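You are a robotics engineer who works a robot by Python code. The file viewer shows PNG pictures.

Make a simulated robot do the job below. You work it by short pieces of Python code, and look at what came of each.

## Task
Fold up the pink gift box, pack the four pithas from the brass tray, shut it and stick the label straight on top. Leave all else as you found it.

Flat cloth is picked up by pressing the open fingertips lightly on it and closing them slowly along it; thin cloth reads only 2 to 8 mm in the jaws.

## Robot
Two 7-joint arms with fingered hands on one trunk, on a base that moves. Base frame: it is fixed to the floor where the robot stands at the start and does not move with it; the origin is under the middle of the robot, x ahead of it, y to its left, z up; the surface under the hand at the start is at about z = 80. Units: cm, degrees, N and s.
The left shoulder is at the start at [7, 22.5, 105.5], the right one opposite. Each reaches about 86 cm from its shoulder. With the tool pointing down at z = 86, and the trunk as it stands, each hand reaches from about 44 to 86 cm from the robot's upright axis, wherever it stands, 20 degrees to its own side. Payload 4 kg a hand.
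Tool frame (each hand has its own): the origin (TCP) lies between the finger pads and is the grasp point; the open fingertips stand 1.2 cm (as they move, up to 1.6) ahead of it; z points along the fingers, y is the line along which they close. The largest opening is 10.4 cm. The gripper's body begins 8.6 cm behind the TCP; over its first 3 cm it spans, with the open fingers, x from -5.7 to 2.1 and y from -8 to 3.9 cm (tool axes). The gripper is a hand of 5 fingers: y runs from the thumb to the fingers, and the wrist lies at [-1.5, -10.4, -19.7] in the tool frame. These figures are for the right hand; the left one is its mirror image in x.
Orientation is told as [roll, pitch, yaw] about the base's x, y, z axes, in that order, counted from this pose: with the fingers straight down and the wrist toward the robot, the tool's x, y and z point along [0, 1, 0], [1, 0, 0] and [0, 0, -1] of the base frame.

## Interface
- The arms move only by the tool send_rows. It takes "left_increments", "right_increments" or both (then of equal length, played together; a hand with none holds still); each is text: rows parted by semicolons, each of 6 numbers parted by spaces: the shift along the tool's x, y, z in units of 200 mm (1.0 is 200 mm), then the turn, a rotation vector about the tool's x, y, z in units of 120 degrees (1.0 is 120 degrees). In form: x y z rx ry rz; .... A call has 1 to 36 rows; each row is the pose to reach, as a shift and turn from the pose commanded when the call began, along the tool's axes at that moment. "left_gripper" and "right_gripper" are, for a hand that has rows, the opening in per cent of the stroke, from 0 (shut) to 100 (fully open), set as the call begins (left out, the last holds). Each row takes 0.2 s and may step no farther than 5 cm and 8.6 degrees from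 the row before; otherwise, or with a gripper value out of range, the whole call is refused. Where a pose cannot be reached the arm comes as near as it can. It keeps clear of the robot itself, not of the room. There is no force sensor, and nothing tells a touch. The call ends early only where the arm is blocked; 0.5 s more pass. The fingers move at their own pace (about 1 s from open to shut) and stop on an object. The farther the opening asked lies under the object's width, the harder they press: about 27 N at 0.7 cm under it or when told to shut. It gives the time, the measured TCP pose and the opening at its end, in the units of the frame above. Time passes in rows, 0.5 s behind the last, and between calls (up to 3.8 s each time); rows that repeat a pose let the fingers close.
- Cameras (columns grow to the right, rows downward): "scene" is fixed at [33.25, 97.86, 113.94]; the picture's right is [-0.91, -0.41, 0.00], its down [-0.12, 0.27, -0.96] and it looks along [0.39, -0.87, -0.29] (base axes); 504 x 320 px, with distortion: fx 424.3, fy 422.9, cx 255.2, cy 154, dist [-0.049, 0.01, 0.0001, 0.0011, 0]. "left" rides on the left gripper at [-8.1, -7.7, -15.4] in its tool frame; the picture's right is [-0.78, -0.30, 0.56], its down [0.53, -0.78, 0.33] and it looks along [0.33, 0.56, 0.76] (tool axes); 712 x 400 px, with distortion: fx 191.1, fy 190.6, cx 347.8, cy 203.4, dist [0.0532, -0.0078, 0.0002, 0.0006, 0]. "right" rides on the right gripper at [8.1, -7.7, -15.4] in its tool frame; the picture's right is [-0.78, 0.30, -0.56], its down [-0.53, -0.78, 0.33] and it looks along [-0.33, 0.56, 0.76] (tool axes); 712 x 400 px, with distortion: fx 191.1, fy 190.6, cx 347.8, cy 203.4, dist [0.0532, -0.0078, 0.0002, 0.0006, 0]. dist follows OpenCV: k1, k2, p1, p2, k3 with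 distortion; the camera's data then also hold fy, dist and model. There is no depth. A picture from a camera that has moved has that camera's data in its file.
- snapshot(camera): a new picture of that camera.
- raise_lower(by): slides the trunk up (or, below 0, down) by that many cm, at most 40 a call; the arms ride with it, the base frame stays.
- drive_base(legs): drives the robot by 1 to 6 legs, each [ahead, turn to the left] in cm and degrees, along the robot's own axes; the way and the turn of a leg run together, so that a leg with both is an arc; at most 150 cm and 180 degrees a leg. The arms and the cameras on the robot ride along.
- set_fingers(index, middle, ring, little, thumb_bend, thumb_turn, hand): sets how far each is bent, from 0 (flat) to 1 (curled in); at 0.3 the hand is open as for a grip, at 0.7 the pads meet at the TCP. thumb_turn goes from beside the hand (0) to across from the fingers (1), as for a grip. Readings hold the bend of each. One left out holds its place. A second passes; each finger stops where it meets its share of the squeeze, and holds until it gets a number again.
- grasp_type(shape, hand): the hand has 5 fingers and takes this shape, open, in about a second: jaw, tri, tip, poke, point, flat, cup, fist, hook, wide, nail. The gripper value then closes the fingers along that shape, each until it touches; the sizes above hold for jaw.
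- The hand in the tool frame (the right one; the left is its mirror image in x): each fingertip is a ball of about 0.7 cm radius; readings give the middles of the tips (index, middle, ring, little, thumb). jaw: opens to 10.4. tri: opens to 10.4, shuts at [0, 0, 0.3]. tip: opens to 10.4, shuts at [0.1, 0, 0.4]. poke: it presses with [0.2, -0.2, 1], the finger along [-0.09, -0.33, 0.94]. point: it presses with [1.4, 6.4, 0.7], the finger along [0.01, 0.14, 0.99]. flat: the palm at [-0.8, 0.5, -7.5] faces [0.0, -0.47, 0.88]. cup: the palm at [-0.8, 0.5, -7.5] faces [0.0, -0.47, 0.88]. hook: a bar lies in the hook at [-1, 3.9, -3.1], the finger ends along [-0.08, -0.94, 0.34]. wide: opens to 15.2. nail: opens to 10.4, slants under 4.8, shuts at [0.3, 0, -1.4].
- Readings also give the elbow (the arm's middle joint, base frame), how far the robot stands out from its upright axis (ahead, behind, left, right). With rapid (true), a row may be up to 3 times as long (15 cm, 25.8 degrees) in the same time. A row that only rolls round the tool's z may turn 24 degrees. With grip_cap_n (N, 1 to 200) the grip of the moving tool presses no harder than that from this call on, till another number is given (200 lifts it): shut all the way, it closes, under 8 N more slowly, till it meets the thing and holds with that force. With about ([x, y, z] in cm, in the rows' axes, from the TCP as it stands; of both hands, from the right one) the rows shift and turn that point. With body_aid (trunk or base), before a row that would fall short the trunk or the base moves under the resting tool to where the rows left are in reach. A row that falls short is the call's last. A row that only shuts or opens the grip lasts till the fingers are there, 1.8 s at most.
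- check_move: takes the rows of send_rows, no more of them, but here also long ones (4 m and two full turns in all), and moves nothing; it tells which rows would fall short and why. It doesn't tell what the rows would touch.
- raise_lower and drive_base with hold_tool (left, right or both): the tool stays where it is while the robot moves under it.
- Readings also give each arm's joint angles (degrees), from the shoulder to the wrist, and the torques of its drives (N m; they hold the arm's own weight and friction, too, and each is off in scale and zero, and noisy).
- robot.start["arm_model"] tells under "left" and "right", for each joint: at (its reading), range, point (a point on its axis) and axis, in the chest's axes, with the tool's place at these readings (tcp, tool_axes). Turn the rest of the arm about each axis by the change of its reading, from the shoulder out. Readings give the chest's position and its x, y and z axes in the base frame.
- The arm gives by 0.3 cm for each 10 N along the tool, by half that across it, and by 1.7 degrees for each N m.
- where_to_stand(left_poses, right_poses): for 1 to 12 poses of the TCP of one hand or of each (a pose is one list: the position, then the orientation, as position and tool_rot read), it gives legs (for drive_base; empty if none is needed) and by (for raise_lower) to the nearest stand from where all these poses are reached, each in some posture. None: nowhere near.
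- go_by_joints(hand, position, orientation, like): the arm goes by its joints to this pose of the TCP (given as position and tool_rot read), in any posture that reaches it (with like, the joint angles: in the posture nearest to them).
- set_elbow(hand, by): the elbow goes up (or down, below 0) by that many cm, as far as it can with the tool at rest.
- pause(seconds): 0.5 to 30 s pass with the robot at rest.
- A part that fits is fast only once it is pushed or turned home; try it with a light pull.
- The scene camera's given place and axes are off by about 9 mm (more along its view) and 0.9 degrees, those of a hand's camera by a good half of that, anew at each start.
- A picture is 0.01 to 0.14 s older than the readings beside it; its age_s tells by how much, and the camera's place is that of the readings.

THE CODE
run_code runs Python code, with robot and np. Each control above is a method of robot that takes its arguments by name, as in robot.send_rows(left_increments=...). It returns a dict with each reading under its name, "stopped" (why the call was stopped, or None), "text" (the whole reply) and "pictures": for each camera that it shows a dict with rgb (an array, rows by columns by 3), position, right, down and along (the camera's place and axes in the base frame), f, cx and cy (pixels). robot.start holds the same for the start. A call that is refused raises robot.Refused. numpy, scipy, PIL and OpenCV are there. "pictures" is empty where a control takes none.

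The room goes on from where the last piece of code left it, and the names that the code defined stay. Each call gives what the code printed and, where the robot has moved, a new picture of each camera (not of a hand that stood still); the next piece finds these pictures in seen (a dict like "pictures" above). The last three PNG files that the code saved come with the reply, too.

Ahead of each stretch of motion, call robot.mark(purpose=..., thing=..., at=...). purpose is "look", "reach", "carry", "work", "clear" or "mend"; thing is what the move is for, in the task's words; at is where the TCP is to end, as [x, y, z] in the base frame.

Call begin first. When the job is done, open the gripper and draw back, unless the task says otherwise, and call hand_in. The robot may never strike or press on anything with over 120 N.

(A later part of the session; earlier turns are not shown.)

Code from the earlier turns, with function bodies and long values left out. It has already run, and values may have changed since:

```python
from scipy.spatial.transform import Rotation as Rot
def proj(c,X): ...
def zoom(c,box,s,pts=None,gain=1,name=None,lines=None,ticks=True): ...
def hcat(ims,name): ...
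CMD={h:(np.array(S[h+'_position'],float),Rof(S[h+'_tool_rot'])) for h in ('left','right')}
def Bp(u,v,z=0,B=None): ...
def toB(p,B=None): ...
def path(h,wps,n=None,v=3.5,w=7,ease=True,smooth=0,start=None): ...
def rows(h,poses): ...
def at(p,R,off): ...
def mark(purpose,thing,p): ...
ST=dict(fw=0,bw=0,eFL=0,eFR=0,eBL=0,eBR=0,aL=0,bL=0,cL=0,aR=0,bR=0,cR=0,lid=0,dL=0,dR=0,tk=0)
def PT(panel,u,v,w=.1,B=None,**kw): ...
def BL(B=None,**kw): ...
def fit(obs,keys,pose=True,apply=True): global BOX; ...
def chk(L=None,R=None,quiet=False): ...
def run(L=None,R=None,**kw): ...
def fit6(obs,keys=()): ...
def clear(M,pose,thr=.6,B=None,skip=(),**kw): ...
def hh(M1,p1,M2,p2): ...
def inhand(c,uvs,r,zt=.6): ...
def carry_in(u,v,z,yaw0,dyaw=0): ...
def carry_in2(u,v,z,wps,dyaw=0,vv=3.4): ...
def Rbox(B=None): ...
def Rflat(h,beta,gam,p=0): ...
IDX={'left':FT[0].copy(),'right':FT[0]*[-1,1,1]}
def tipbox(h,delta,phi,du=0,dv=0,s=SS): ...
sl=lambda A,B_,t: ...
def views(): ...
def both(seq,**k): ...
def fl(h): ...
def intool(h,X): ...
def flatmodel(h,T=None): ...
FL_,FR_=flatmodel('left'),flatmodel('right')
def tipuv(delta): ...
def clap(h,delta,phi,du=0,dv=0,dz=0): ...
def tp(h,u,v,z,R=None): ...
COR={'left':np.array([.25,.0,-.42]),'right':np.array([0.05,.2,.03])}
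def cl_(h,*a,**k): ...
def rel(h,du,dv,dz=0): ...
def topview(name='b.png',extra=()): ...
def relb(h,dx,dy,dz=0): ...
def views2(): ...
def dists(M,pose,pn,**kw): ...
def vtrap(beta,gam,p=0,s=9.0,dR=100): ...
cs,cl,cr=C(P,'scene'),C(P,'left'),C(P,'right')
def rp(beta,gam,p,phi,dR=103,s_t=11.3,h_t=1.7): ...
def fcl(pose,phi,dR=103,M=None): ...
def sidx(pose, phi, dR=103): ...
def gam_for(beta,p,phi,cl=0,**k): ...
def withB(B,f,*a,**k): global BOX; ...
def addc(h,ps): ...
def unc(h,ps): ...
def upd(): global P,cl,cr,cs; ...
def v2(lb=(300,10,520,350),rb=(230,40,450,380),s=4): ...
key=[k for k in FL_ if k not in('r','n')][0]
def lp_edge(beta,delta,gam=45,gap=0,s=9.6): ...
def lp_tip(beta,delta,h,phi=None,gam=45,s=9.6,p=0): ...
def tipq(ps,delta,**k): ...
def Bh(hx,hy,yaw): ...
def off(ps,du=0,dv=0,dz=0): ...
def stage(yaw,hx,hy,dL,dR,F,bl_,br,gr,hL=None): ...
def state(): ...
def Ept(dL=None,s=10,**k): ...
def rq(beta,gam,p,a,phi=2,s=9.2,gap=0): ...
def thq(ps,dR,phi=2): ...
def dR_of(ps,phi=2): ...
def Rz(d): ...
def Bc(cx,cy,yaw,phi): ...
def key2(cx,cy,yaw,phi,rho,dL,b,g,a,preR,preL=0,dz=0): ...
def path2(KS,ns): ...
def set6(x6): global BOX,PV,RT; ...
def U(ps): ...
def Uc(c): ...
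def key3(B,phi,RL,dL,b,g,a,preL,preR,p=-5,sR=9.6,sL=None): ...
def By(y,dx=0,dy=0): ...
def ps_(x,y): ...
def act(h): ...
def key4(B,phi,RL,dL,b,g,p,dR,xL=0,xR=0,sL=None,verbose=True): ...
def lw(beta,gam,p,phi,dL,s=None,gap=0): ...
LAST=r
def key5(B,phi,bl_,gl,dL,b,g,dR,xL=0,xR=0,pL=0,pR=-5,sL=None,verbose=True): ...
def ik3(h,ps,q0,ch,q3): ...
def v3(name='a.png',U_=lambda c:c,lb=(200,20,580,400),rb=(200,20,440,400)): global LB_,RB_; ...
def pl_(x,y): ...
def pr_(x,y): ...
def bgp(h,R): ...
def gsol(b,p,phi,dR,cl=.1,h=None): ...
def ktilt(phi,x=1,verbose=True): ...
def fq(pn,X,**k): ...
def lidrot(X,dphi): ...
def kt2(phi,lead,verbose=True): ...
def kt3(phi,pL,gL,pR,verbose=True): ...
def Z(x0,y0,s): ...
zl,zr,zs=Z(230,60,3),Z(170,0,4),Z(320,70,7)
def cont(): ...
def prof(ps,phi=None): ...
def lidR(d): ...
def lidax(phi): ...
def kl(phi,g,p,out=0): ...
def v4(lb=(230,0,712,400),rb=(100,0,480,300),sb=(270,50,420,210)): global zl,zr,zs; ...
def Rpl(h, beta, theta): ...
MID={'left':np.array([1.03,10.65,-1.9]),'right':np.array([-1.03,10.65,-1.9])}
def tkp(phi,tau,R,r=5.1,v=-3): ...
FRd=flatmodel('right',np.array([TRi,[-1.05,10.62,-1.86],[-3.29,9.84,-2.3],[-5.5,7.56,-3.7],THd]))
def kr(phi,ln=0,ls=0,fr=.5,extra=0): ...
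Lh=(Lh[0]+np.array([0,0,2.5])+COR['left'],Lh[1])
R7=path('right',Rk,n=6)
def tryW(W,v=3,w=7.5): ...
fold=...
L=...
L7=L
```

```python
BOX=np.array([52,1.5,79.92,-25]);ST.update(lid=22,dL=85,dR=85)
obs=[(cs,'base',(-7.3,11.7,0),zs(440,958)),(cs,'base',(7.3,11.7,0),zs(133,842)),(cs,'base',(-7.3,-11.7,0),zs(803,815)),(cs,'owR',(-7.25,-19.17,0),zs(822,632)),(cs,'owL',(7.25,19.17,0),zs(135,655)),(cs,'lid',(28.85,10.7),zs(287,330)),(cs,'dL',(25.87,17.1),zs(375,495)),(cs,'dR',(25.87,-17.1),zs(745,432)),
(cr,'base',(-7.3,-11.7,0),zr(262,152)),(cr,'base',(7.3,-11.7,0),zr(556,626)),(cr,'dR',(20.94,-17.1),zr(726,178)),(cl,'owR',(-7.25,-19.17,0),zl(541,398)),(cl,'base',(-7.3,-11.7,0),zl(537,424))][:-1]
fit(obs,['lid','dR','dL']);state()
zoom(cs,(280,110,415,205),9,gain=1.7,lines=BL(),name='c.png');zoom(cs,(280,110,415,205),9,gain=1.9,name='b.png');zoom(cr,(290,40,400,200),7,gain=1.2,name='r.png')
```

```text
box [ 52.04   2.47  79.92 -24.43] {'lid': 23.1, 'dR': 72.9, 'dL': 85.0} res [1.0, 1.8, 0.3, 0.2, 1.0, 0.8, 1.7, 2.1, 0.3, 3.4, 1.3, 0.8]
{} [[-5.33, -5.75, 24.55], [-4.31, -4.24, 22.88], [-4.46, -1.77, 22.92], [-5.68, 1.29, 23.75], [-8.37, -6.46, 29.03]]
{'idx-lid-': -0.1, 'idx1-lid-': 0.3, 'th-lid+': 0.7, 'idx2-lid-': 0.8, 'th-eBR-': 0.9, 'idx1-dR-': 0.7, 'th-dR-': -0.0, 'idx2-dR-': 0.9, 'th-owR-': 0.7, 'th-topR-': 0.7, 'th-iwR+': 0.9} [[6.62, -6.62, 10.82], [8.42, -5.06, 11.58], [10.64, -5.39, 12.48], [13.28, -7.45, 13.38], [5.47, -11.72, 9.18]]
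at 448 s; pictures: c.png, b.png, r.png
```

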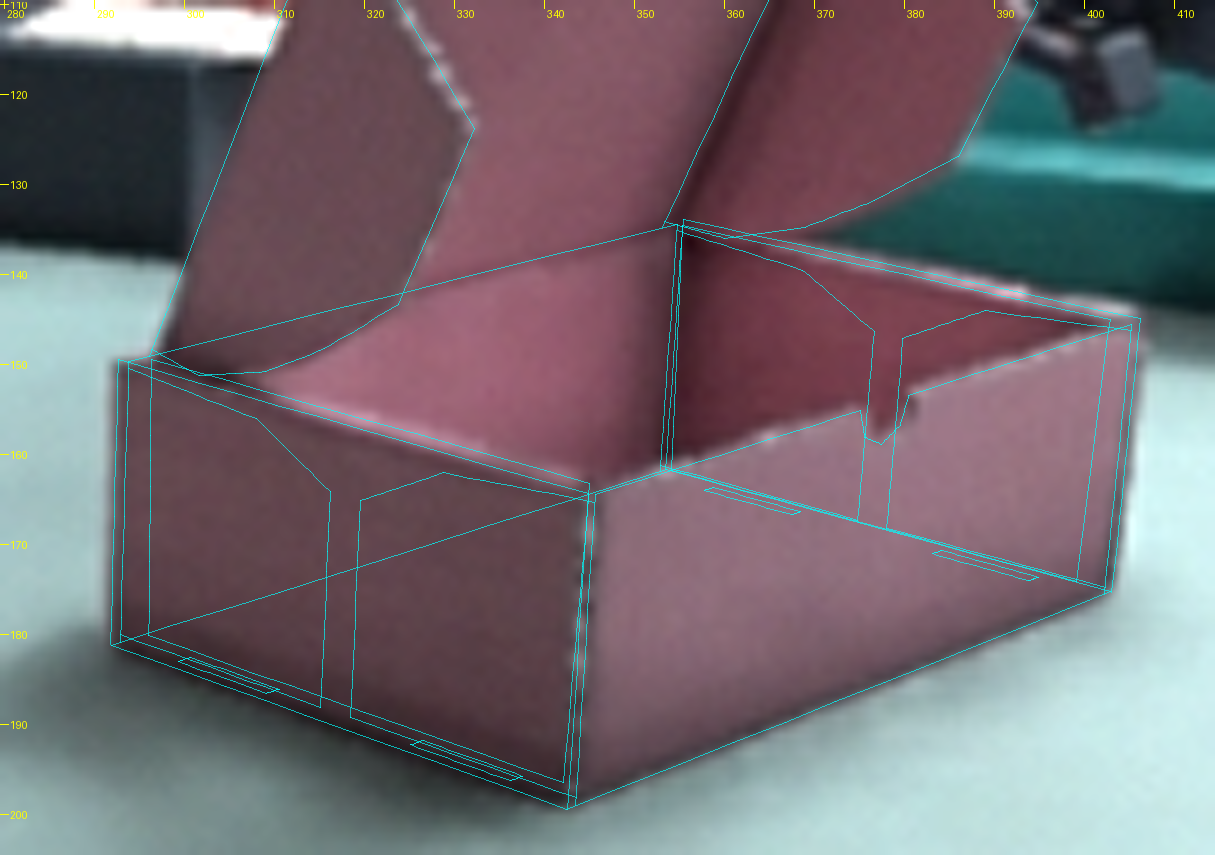

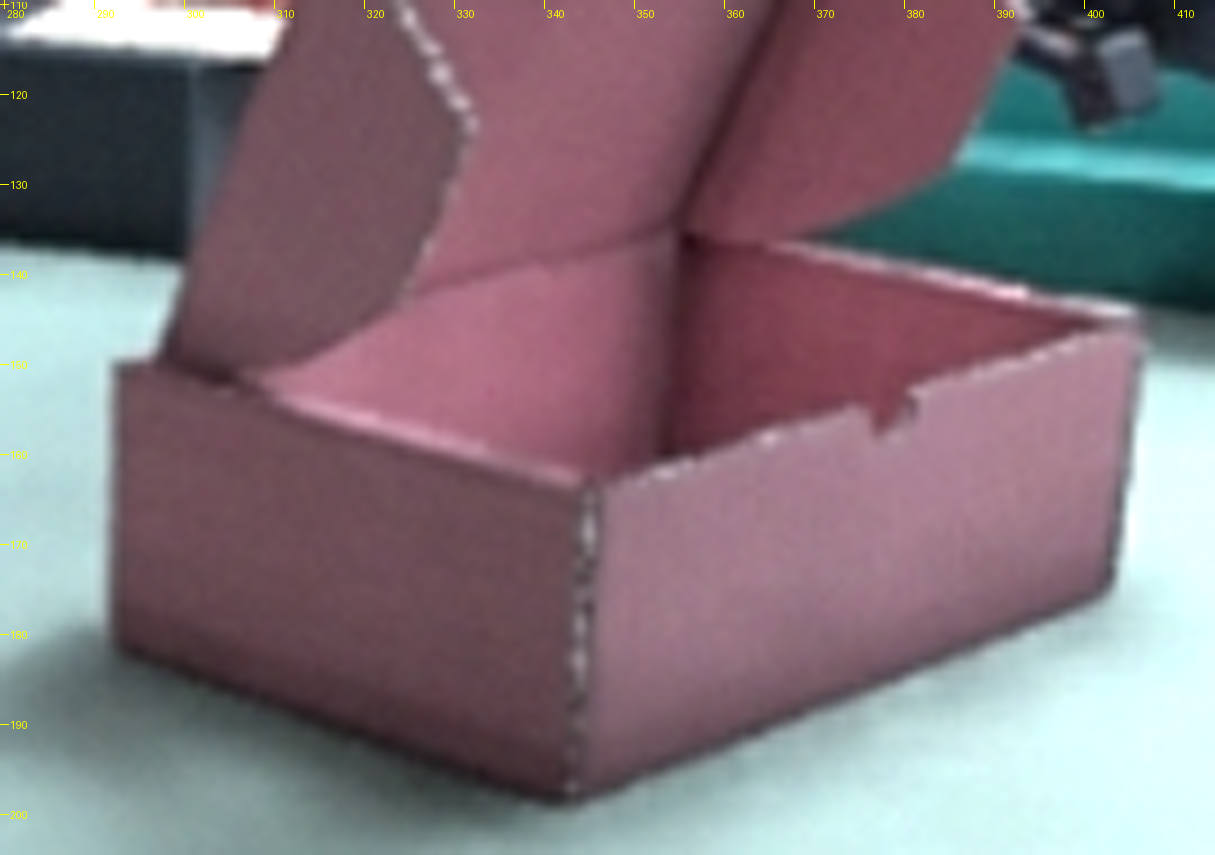

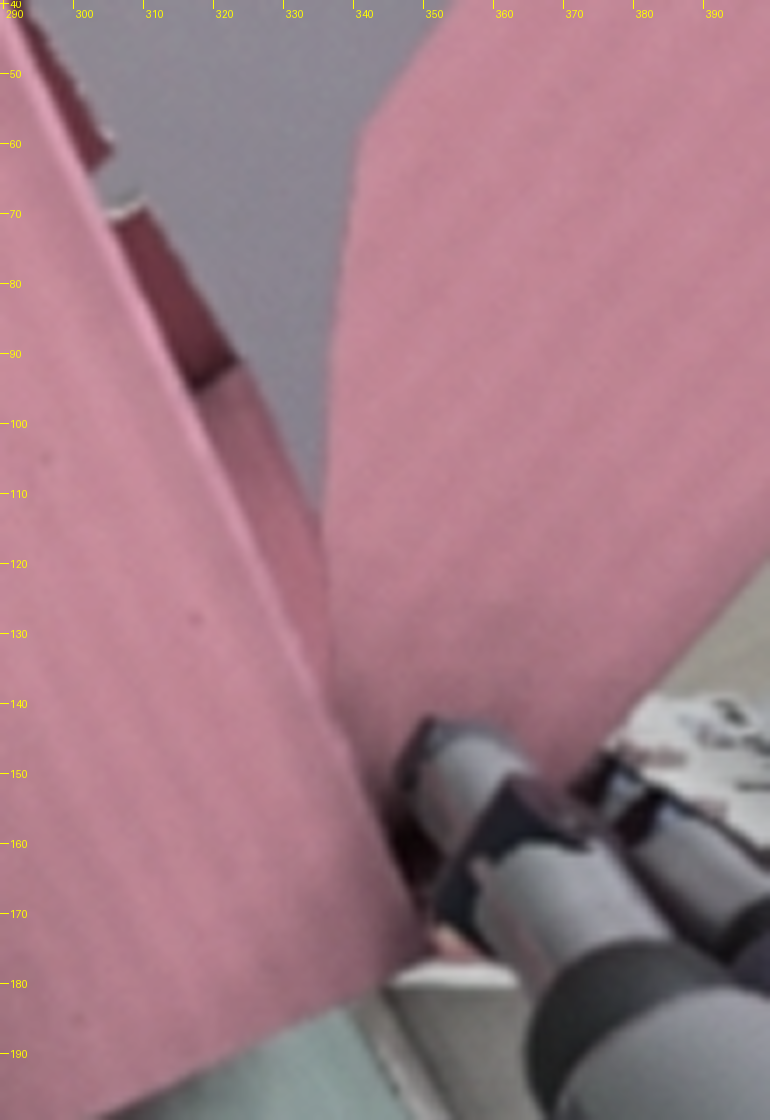

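```python
a=zoom(cl,(295,85,385,185),9,gain=1.5,lines=BL(dR=73));b=zoom(cl,(295,85,385,185),9,gain=1.5,lines=BL(dR=85));hcat([a,b],'a.png');zoom(cl,(295,85,385,185),10,gain=1.6,name='l.png')
for d in (70,75,80,85,90): print(d,[np.round(proj(c_,PT('dR',u,-17.1,.075,dR=d)),1).tolist() for c_,u in((cl,25.87),(cr,20.94),(cs,25.87),(cs,20.94))])
print(zr(726,178),zs(745,432))
```

```text
70 [[353.7, 140.7], [342.4, 59.3], [395.2, 109.3], [386.5, 126.4]]
75 [[351.9, 143.8], [341.3, 60.8], [394.5, 110.0], [385.8, 127.1]]
80 [[349.8, 146.6], [340.8, 62.8], [393.6, 110.5], [384.9, 127.7]]
85 [[347.5, 149.3], [340.7, 65.2], [392.6, 111.0], [383.8, 128.2]]
90 [[345.0, 151.7], [341.2, 67.8], [391.3, 111.3], [382.6, 128.6]]
(341.5, 58.833333333333336) (393.6666666666667, 111.5)
at 448 s; pictures: a.png, l.png
```

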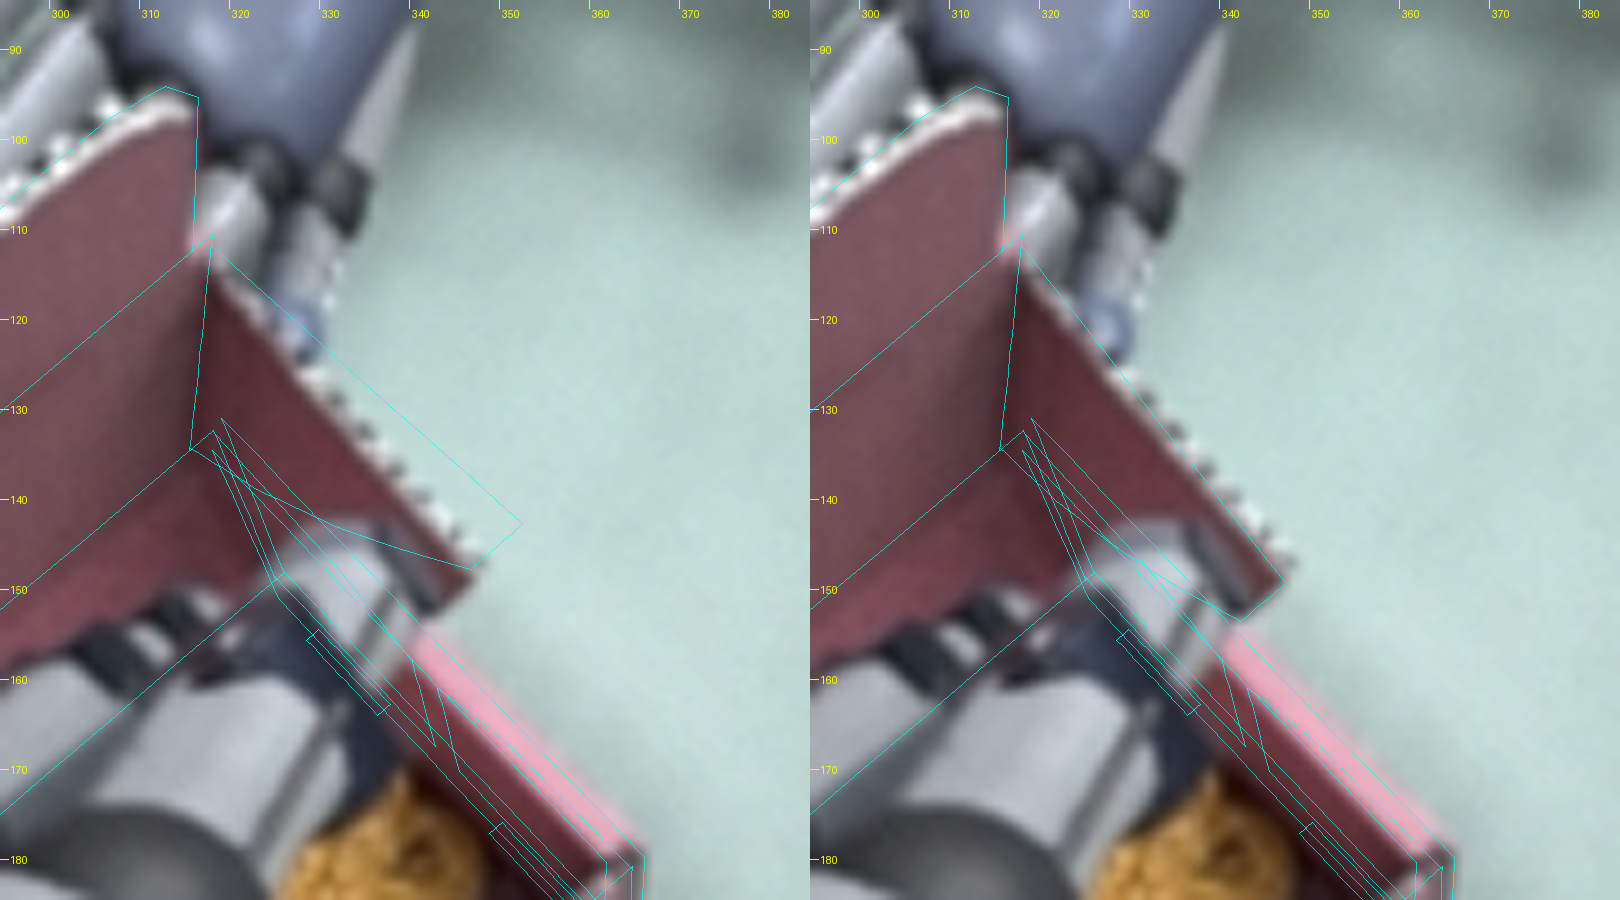

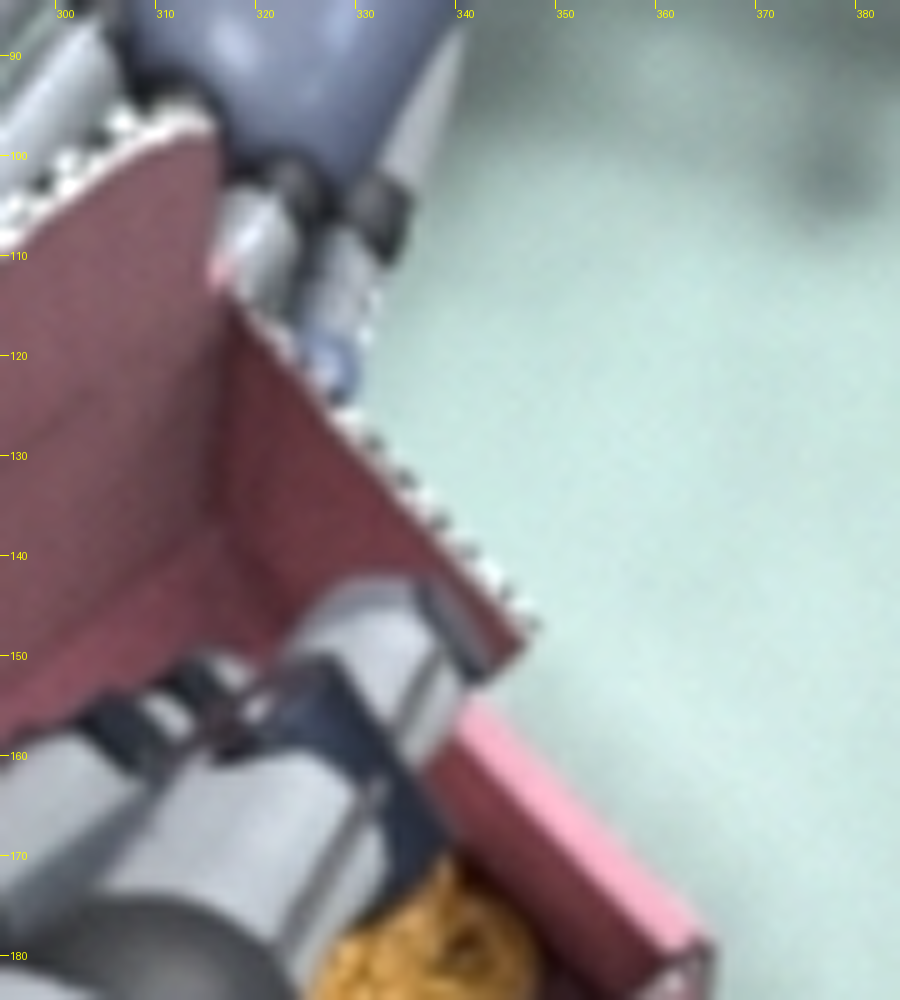

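```python
ST.update(dR=85,dL=85,lid=23);B0=BOX.copy()
im_=np.where([n[:3]=='mid' for n in FL_['n']])[0];chm=FL_[key][im_];slm=np.r_[0,np.cumsum(np.linalg.norm(np.diff(chm,axis=0),axis=1))]
def edgep(phi,R,a=2.6,v=-3,tau=0,du=0):
    Q=np.array([np.interp(a,slm,chm[:,k]) for k in range(3)]);e=PT('tk',35.8,v,0,lid=phi,tk=tau)
    ps=at(e+[0,0,1.6],R,Q)
    f=lambda dz:dists(FL_,(ps[0]+[0,0,dz],R),'tk',lid=phi,tk=tau)[0].min()
    dz=0
    while f(dz)>0.01 and dz>-3: dz-=max(.02,f(dz)*.7)
    return off((ps[0]+[0,0,dz],R),du)
for be in (27,35):
  for th in (0,8):
    for phi in (23,40,52):
        ps=edgep(phi,Rpl('left',be,th));print(be,th,phi,np.round(toB(ps[0]+ps[1]@MID['left']),1),clear(FL_,ps,.35,lid=phi),round(np.linalg.norm(ps[0]+ps[1]@[1.5,-10.4,-19.7]-[5,22.5,114.5]),1))
```

```text
27 0 23 [ 1.2 -4.1 27.6] {'lit-tk-': 0.2, 'idx-tk-': -0.2} 30.1
27 0 40 [-4.1 -4.1 24.4] {'lit-tk-': 0.2, 'idx-tk-': -0.1} 25.5
27 0 52 [-7.2 -4.1 21.2] {'lit-tk-': 0.2, 'idx-tk-': -0.1} 23.6
27 8 23 [ 1.  -4.1 27.3] {'lit-tk-': 0.1, 'idx-tk-': -0.2} 31.0
27 8 40 [-4.3 -4.1 24.1] {'lit-tk-': 0.1, 'idx-tk-': -0.2} 26.0
27 8 52 [-7.4 -4.1 20.9] {'lit-tk-': 0.1, 'idx-tk-': -0.2} 23.6
35 0 23 [ 1.  -4.4 27.6] {'idx-tk-': -0.2} 32.9
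35 0 40 [-4.3 -4.4 24.4] {'idx-tk-': -0.1} 28.4
35 0 52 [-7.4 -4.4 21.2] {'idx-tk-': -0.1} 26.5
35 8 23 [ 0.8 -4.4 27.3] {'idx-tk+': -0.1} 33.6
35 8 40 [-4.5 -4.4 24.1] {'idx-tk-': -0.0} 28.8
35 8 52 [-7.5 -4.4 20.9] {'idx-tk-': -0.0} 26.5
at 448 s; pictures: none, as the robot has not moved
```

```python
COR['left']=np.array([.25,.08,-.2])
RE=Rpl('left',35,4)
def ek(phi,du=0,dz=0,R=None,a=3.3,tau=0): return addc('left',off(edgep(phi,RE if R is None else R,a=a,tau=tau),du,0,dz))
Wa=addc('left',at(Bp(-4.5,-4.3,29),Rpl('left',30,34),MID['left']))
Wb=ek(23,0,1.4,Rpl('left',35,10));Wc_=ek(23,-.1,0)
La=path('left',[Wa,Wb,Wc_],v=2.5,w=7.5,smooth=.5)
Lb=path('left',[ek(28,-.4,-.25),ek(34,-.4,-.35),ek(40,-.3,-.45)],n=7,start=La[-1],smooth=.3)
L8=La+Lb
later=[ek(52,0,-.5),ek(70,0,-.5,Rpl('left',32,12),a=2.6)]+[tkp(phi,tau,Rpl('left',28,22)) for phi,tau in ((88,12),(87.5,55),(84,75),(75,85),(58,110),(66,105))]
print(len(L8),robot.check_move(left_increments=rows('left',L8+later))['text'].split('\n')[0][:300])
for ps in La: print(np.round(toB(unc('left',ps)[0]+ps[1]@MID['left']),1),clear(FL_,unc('left',ps),1.2))
```

```text
16 every row is in reach
[-4.2 -4.2 23.9] {}
[-4.2 -4.3 25.9] {}
[-4.3 -4.3 27.9] {}
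[-3.7 -4.4 28.9] {}
[-2.  -4.5 28.9] {'ring-tk-': 1.1}
[-0.4 -4.7 28.7] {'lit-tk-': 1.1, 'ring-tk-': 1.1, 'mid-tk-': 1.1}
[ 0.9 -4.8 28.4] {'idx-tk-': 1.1}
[ 1.4 -4.8 27.8] {'lit-tk-': 1.0, 'idx-tk-': 0.2, 'lit1-tk-': 1.0, 'ring1-tk-': 1.2}
[ 1.4 -4.8 27.3] {'idx-tk-': -0.3, 'ring-tk-': 0.9, 'mid1-tk-': 0.7, 'idx1-tk+': 1.1, 'mid-tk-': 0.7, 'ring1-tk-': 0.7, 'lit-tk-': 0.5, 'ring2-tk-': 1.0, 'lit2-tk+': 0.9, 'lit1-tk-': 0.4}
at 448 s; pictures: scene
```

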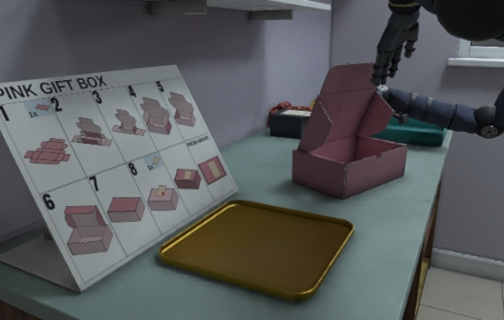

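```python
def Rpl(h,beta,theta,gam=90):
    return Rot.from_rotvec(Rbox()@np.array([0,1.,0])*np.radians(theta)).as_matrix()@Rflat(h,beta,gam,0)
FLf=dict(FL_)
def dense(M):
    P_=M[key];o=[];r=[];n=[]
    for i in range(len(P_)):
        o.append(P_[i]);r.append(M['r'][i]);n.append(M['n'][i])
        if i+1<len(P_) and M['n'][i]==M['n'][i+1] and np.linalg.norm(P_[i+1]-P_[i])<1.3:
            for t in(.33,.67): o.append(P_[i]*(1-t)+P_[i+1]*t);r.append(M['r'][i]);n.append(M['n'][i])
    return {key:np.array(o),'r':np.array(r),'n':np.array(n)}
FLf=dense(FL_)
def edgep(phi,R,a=2.6,v=-3,tau=0,du=0):
    Q=np.array([np.interp(a,slm,chm[:,k]) for k in range(3)]);e=PT('tk',35.8,v,0,lid=phi,tk=tau)
    ps=at(e+[0,0,2.5],R,Q);dz=0
    for _ in range(25):
        d=dists(FLf,(ps[0]+[0,0,dz],R),'tk',lid=phi,tk=tau)[0].min()
        if d<.01: break
        dz-=d*.9
    return off((ps[0]+[0,0,dz],R),du)
for g in (90,84,80):
    ps=edgep(23,Rpl('left',35,2,g),a=3.0);print(g,np.round(toB(ps[0]+ps[1]@MID['left']),1),clear(FLf,ps,.5))
RE=Rpl('left',35,2,83)
def ek(phi,du=0,dz=0,R=None,a=3.0,tau=0): return addc('left',off(edgep(phi,RE if R is None else R,a=a,tau=tau),du,0,dz))
Wb=ek(23,-.2,1.3,Rpl('left',35,8,84));Wc_=ek(23,0,0)
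La=path('left',[Wa,Wb,Wc_],v=2.5,w=7.5,smooth=.5)
Lb=path('left',[ek(28,-.3,-.25),ek(34,-.3,-.35),ek(40,-.3,-.45)],n=7,start=La[-1],smooth=.3)
L8=La+Lb;chk(L8)
for ps in La[3:]: print(np.round(toB(unc('left',ps)[0]+ps[1]@MID['left']),1),clear(FLf,unc('left',ps),.8))
```

```text
90 [ 1.3 -4.6 27.7] {'idx-tk-': 0.0}
84 [ 1.2 -4.7 27.5] {'lit-tk-': 0.1, 'idx-tk-': 0.0, 'lit1-tk-': 0.0}
80 [ 1.2 -4.8 27.8] {'lit-tk-': 0.0, 'idx-tk-': 0.4, 'lit1-tk-': 0.0}
16 rows: every row is in reach
[-3.8 -4.4 28.9] {}
[-2.3 -4.5 28.9] {}
[-0.8 -4.6 28.8] {}
[ 0.6 -4.7 28.6] {}
[ 1.1 -4.7 27.9] {'lit-tk-': 0.5, 'idx-tk-': 0.6, 'lit1-tk-': 0.5}
[ 1.2 -4.7 27.5] {'idx-tk-': 0.1, 'ring-tk-': 0.7, 'ring1-tk-': 0.5, 'lit-tk-': 0.1, 'lit2-tk+': 0.7, 'lit1-tk-': 0.0}
at 448 s; pictures: scene
```

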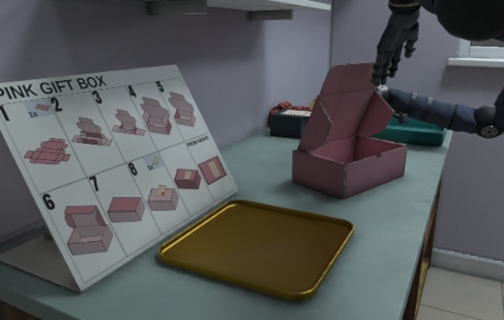

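```python
r0=LAST
mark('work','lid of the pink gift box: press it down',L8[-1][0])
r=run(L8);upd();ST.update(lid=40,dL=88,dR=88)
v4(lb=(150,60,550,400),sb=(270,40,420,210))
```

```text
t 452.0 chest [-2.2, -0.01, 114.73]
left pos [40.2   6.5  97.57] err [-0.02 -0.02  0.32] rot err [ 0.01 -0.87 -0.21] open 9.58 flat elbow [19.17, 51.58, 108.5]
   q [64.8, 64.6, -72.1, 133.5, 72.0, -29.3, 15.8] tq [8.34, 2.9, 4.85, 1.88, 0.1, 0.18, 0.3]
   bend [0.01, 0.0, 0.0, 0.0, 0.7, 0.0] tips [[-1.18, 9.64, -2.51], [1.1, 10.65, -2.02], [3.36, 9.93, -2.6], [5.56, 7.71, -4.15], [-4.02, 5.57, -4.73]]
   tips in box [[-6.55, -5.76, 24.38], [-4.33, -4.55, 24.11], [-3.77, -2.17, 24.0], [-4.68, 1.19, 24.08], [-11.95, -5.39, 24.86]]
at 452 s; pictures: scene, right, left, l.png, r.png, c.png
```

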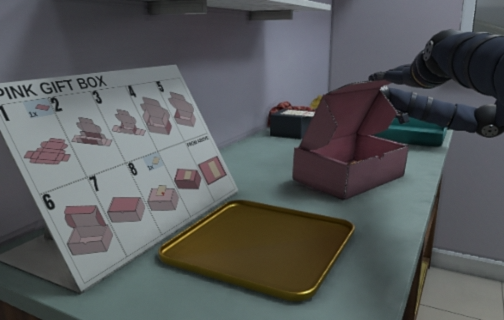

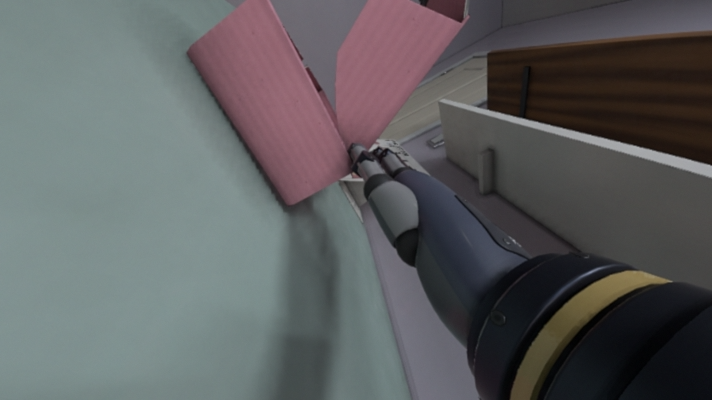

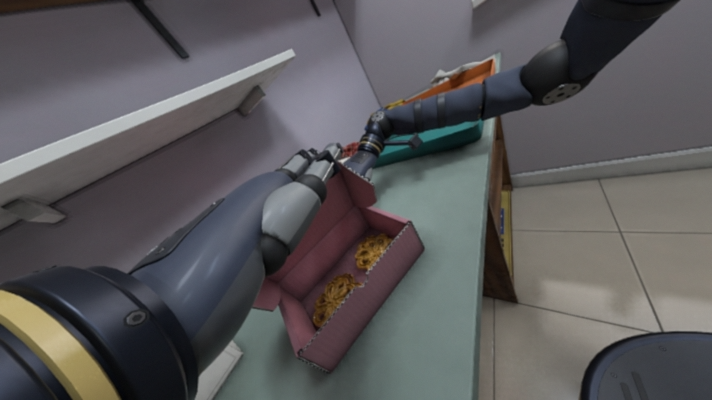

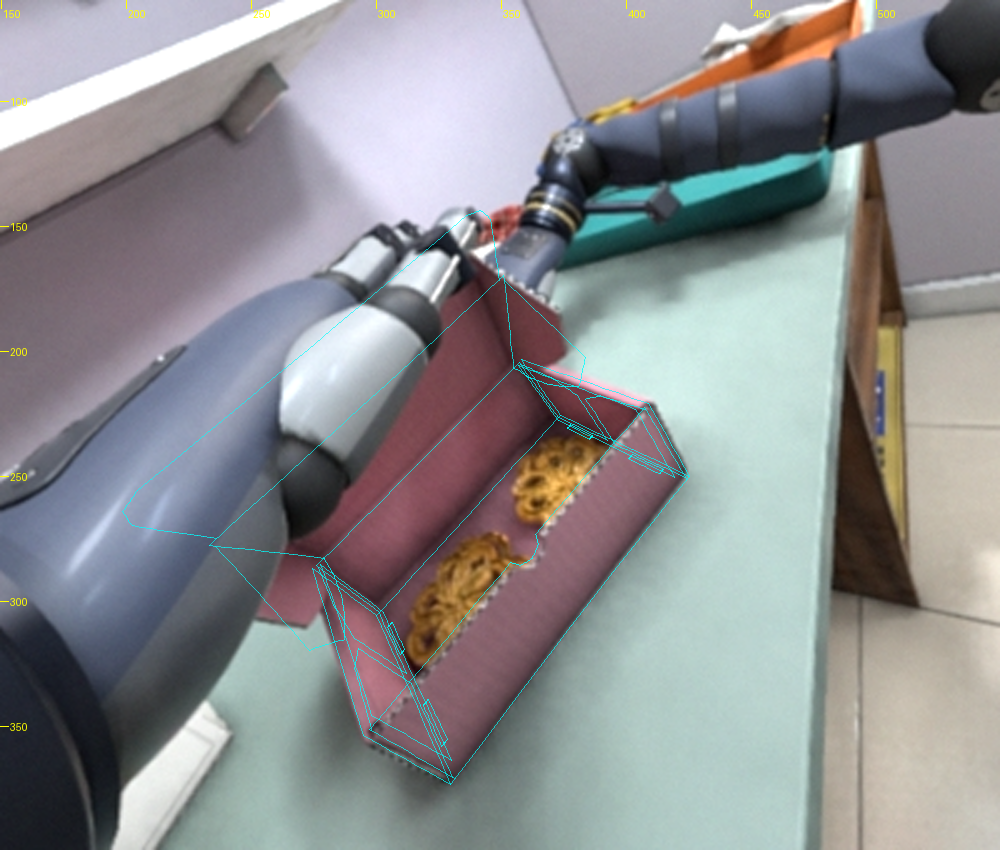

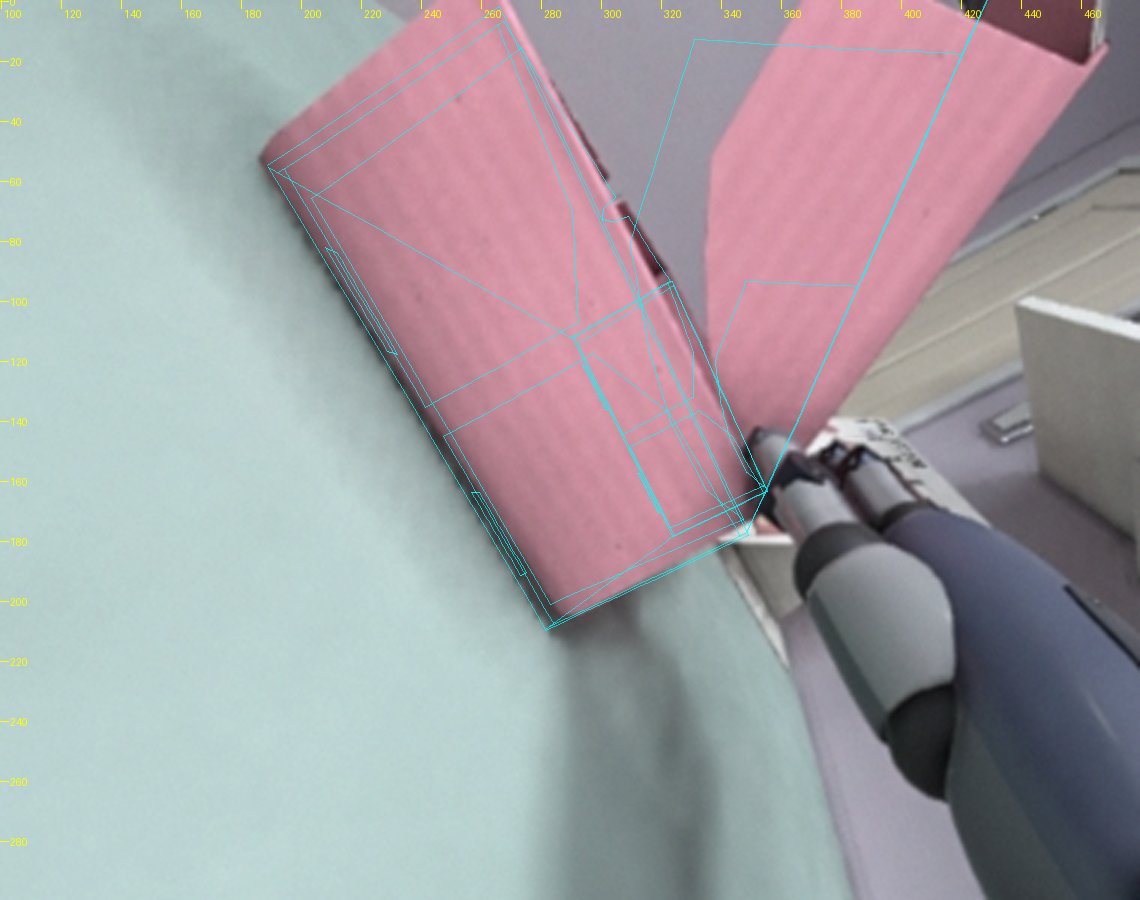

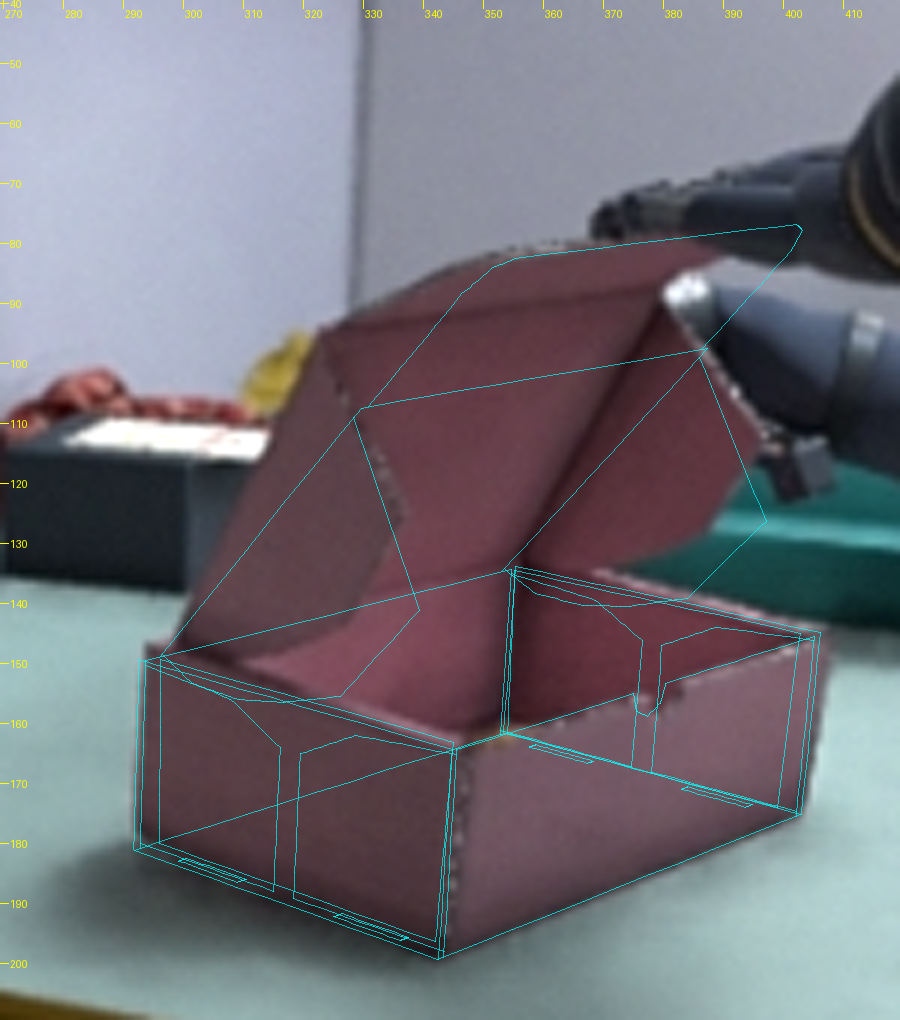

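```python
ST.update(lid=24,dL=82,dR=82,tk=35)
obs=[(cs,'base',(-7.3,11.7,0),zs(448,957)),(cs,'base',(7.3,11.7,0),zs(135,828)),(cs,'base',(-7.3,-11.7,0),zs(806,815)),(cs,'owR',(-7.25,-19.17,0),zs(832,638)),(cs,'owL',(7.25,19.17,0),zs(148,643)),(cs,'lid',(28.85,10.7),zs(319,331)),(cs,'dL',(25.87,17.1),zs(408,517)),(cs,'dR',(25.87,-17.1),zs(767,447)),(cs,'tk',((35.8,9),(35.8,-9)),zs(530,243)),
(cr,'base',(-7.3,-11.7,0),zr(258,158)),(cr,'base',(7.3,-11.7,0),zr(566,618)),(cr,'lid',(28.85,-10.7),zr(1110,45)),(cl,'owR',(-7.25,-19.17,0),zl(652,402)),(cl,'base',(-7.3,-11.7,0),zl(689,475)),(cl,'base',(-7.3,11.7,0),zl(451,785)),(cl,'owL',(-7.25,19.17,0),zl(364,740)),(cl,'dR',(25.87,-17.1),zl(561,315)),(cl,'dR',(20.94,-17.1),zl(564,357)),(cl,'dL',(20.94,17.1),zl(306,628))]
x6=fit6(obs,['lid','dR','dL','tk']);Bf=BOX.copy();set6(x6);ST.update(lid=x6[6],dR=x6[7],dL=x6[8],tk=x6[9])
zoom(Uc(cs),(280,70,415,205),8,gain=1.8,lines=BL(),name='c.png')
a=zoom(Uc(cl),(240,260,330,380),8,gain=1.6,lines=BL());b=zoom(Uc(cl),(330,150,430,270),8,gain=1.6,lines=BL());hcat([a,b],'a.png')
a=zoom(cl,(240,260,330,380),8,gain=1.7);b=zoom(cl,(330,150,430,270),8,gain=1.7);hcat([a,b],'b.png')
```

```text
[ 51.93   2.39  80.47   0.04  -3.   -24.26  25.41  86.71  82.94  34.07] [1.  0.4 0.5 1.4 0.8 1.  1.4 2.  0.  0.9 1.3 2.4 1.1 1.3 0.3 0.9 1.3 0.8 0.4]
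back edge [58.53 -0.59 80.85] yaw -24.262810155575977
at 452 s; pictures: c.png, a.png, b.png
```

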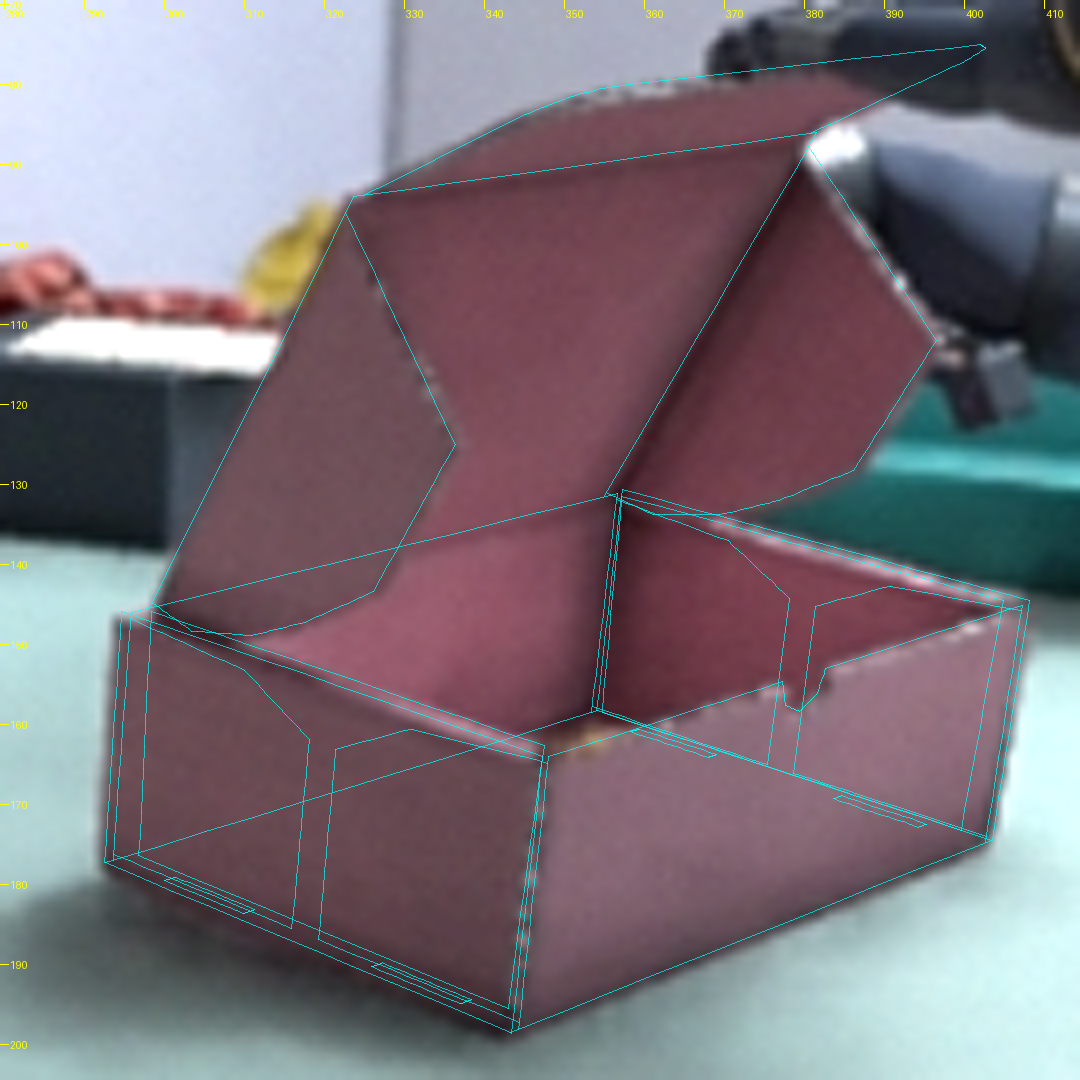

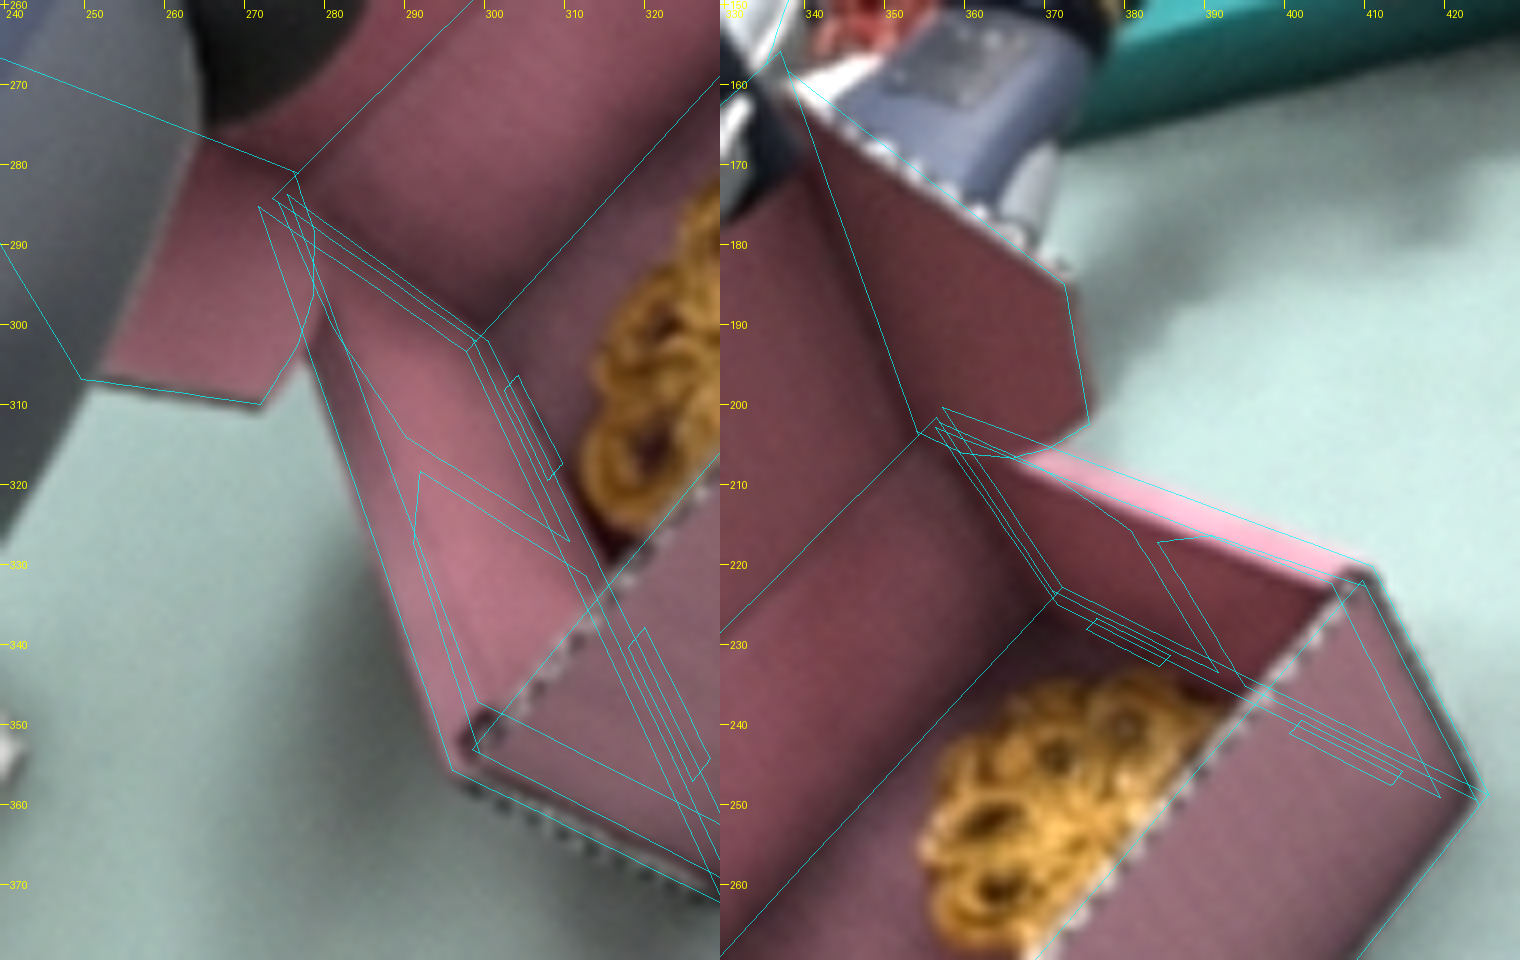

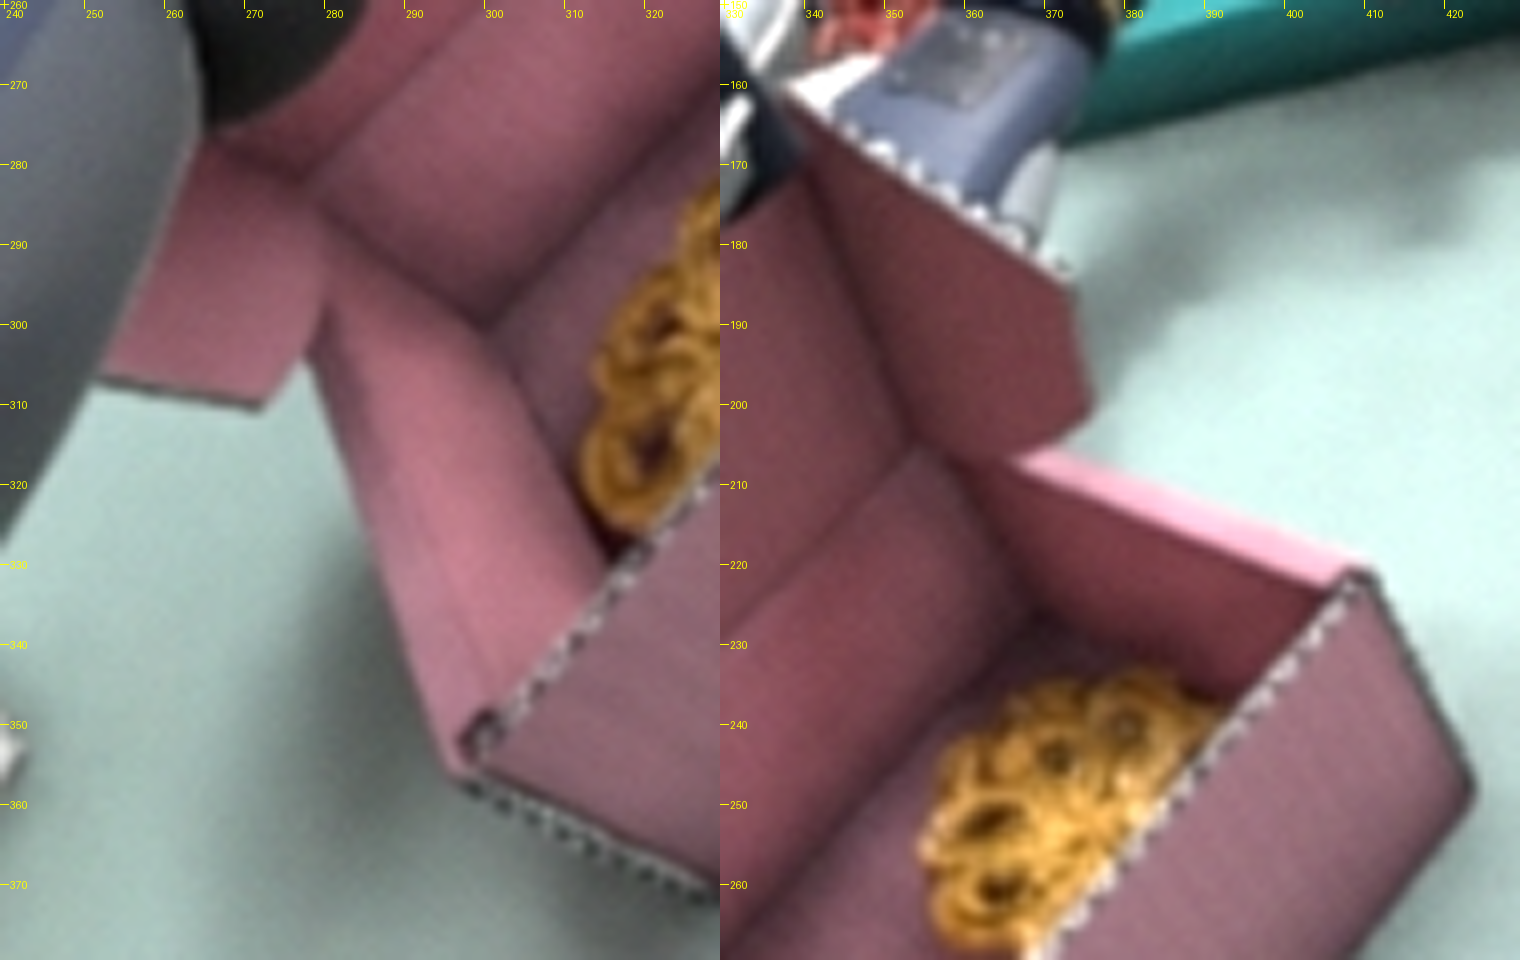

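```python
import inspect
upd()
print(BOX, ST, Bf)
```

```text
[ 51.93   2.39  80.85 -24.26] {'fw': np.float64(90.16485110911118), 'bw': np.float64(90.16320795968115), 'eFL': 90, 'eFR': 90, 'eBL': 90, 'eBR': 90, 'aL': 90, 'bL': 90, 'cL': 90, 'aR': 90, 'bR': 90, 'cR': 90, 'lid': np.float64(25.40854609285312), 'dL': np.float64(82.94194493427382), 'dR': np.float64(86.7056574287024), 'tk': np.float64(34.07227138421145)} [ 52.04   2.47  79.92 -24.43]
at 453 s; pictures: none, as the robot has not moved
```

```python
v4()
```

```text
at 453 s; pictures: l.png, r.png, c.png
```

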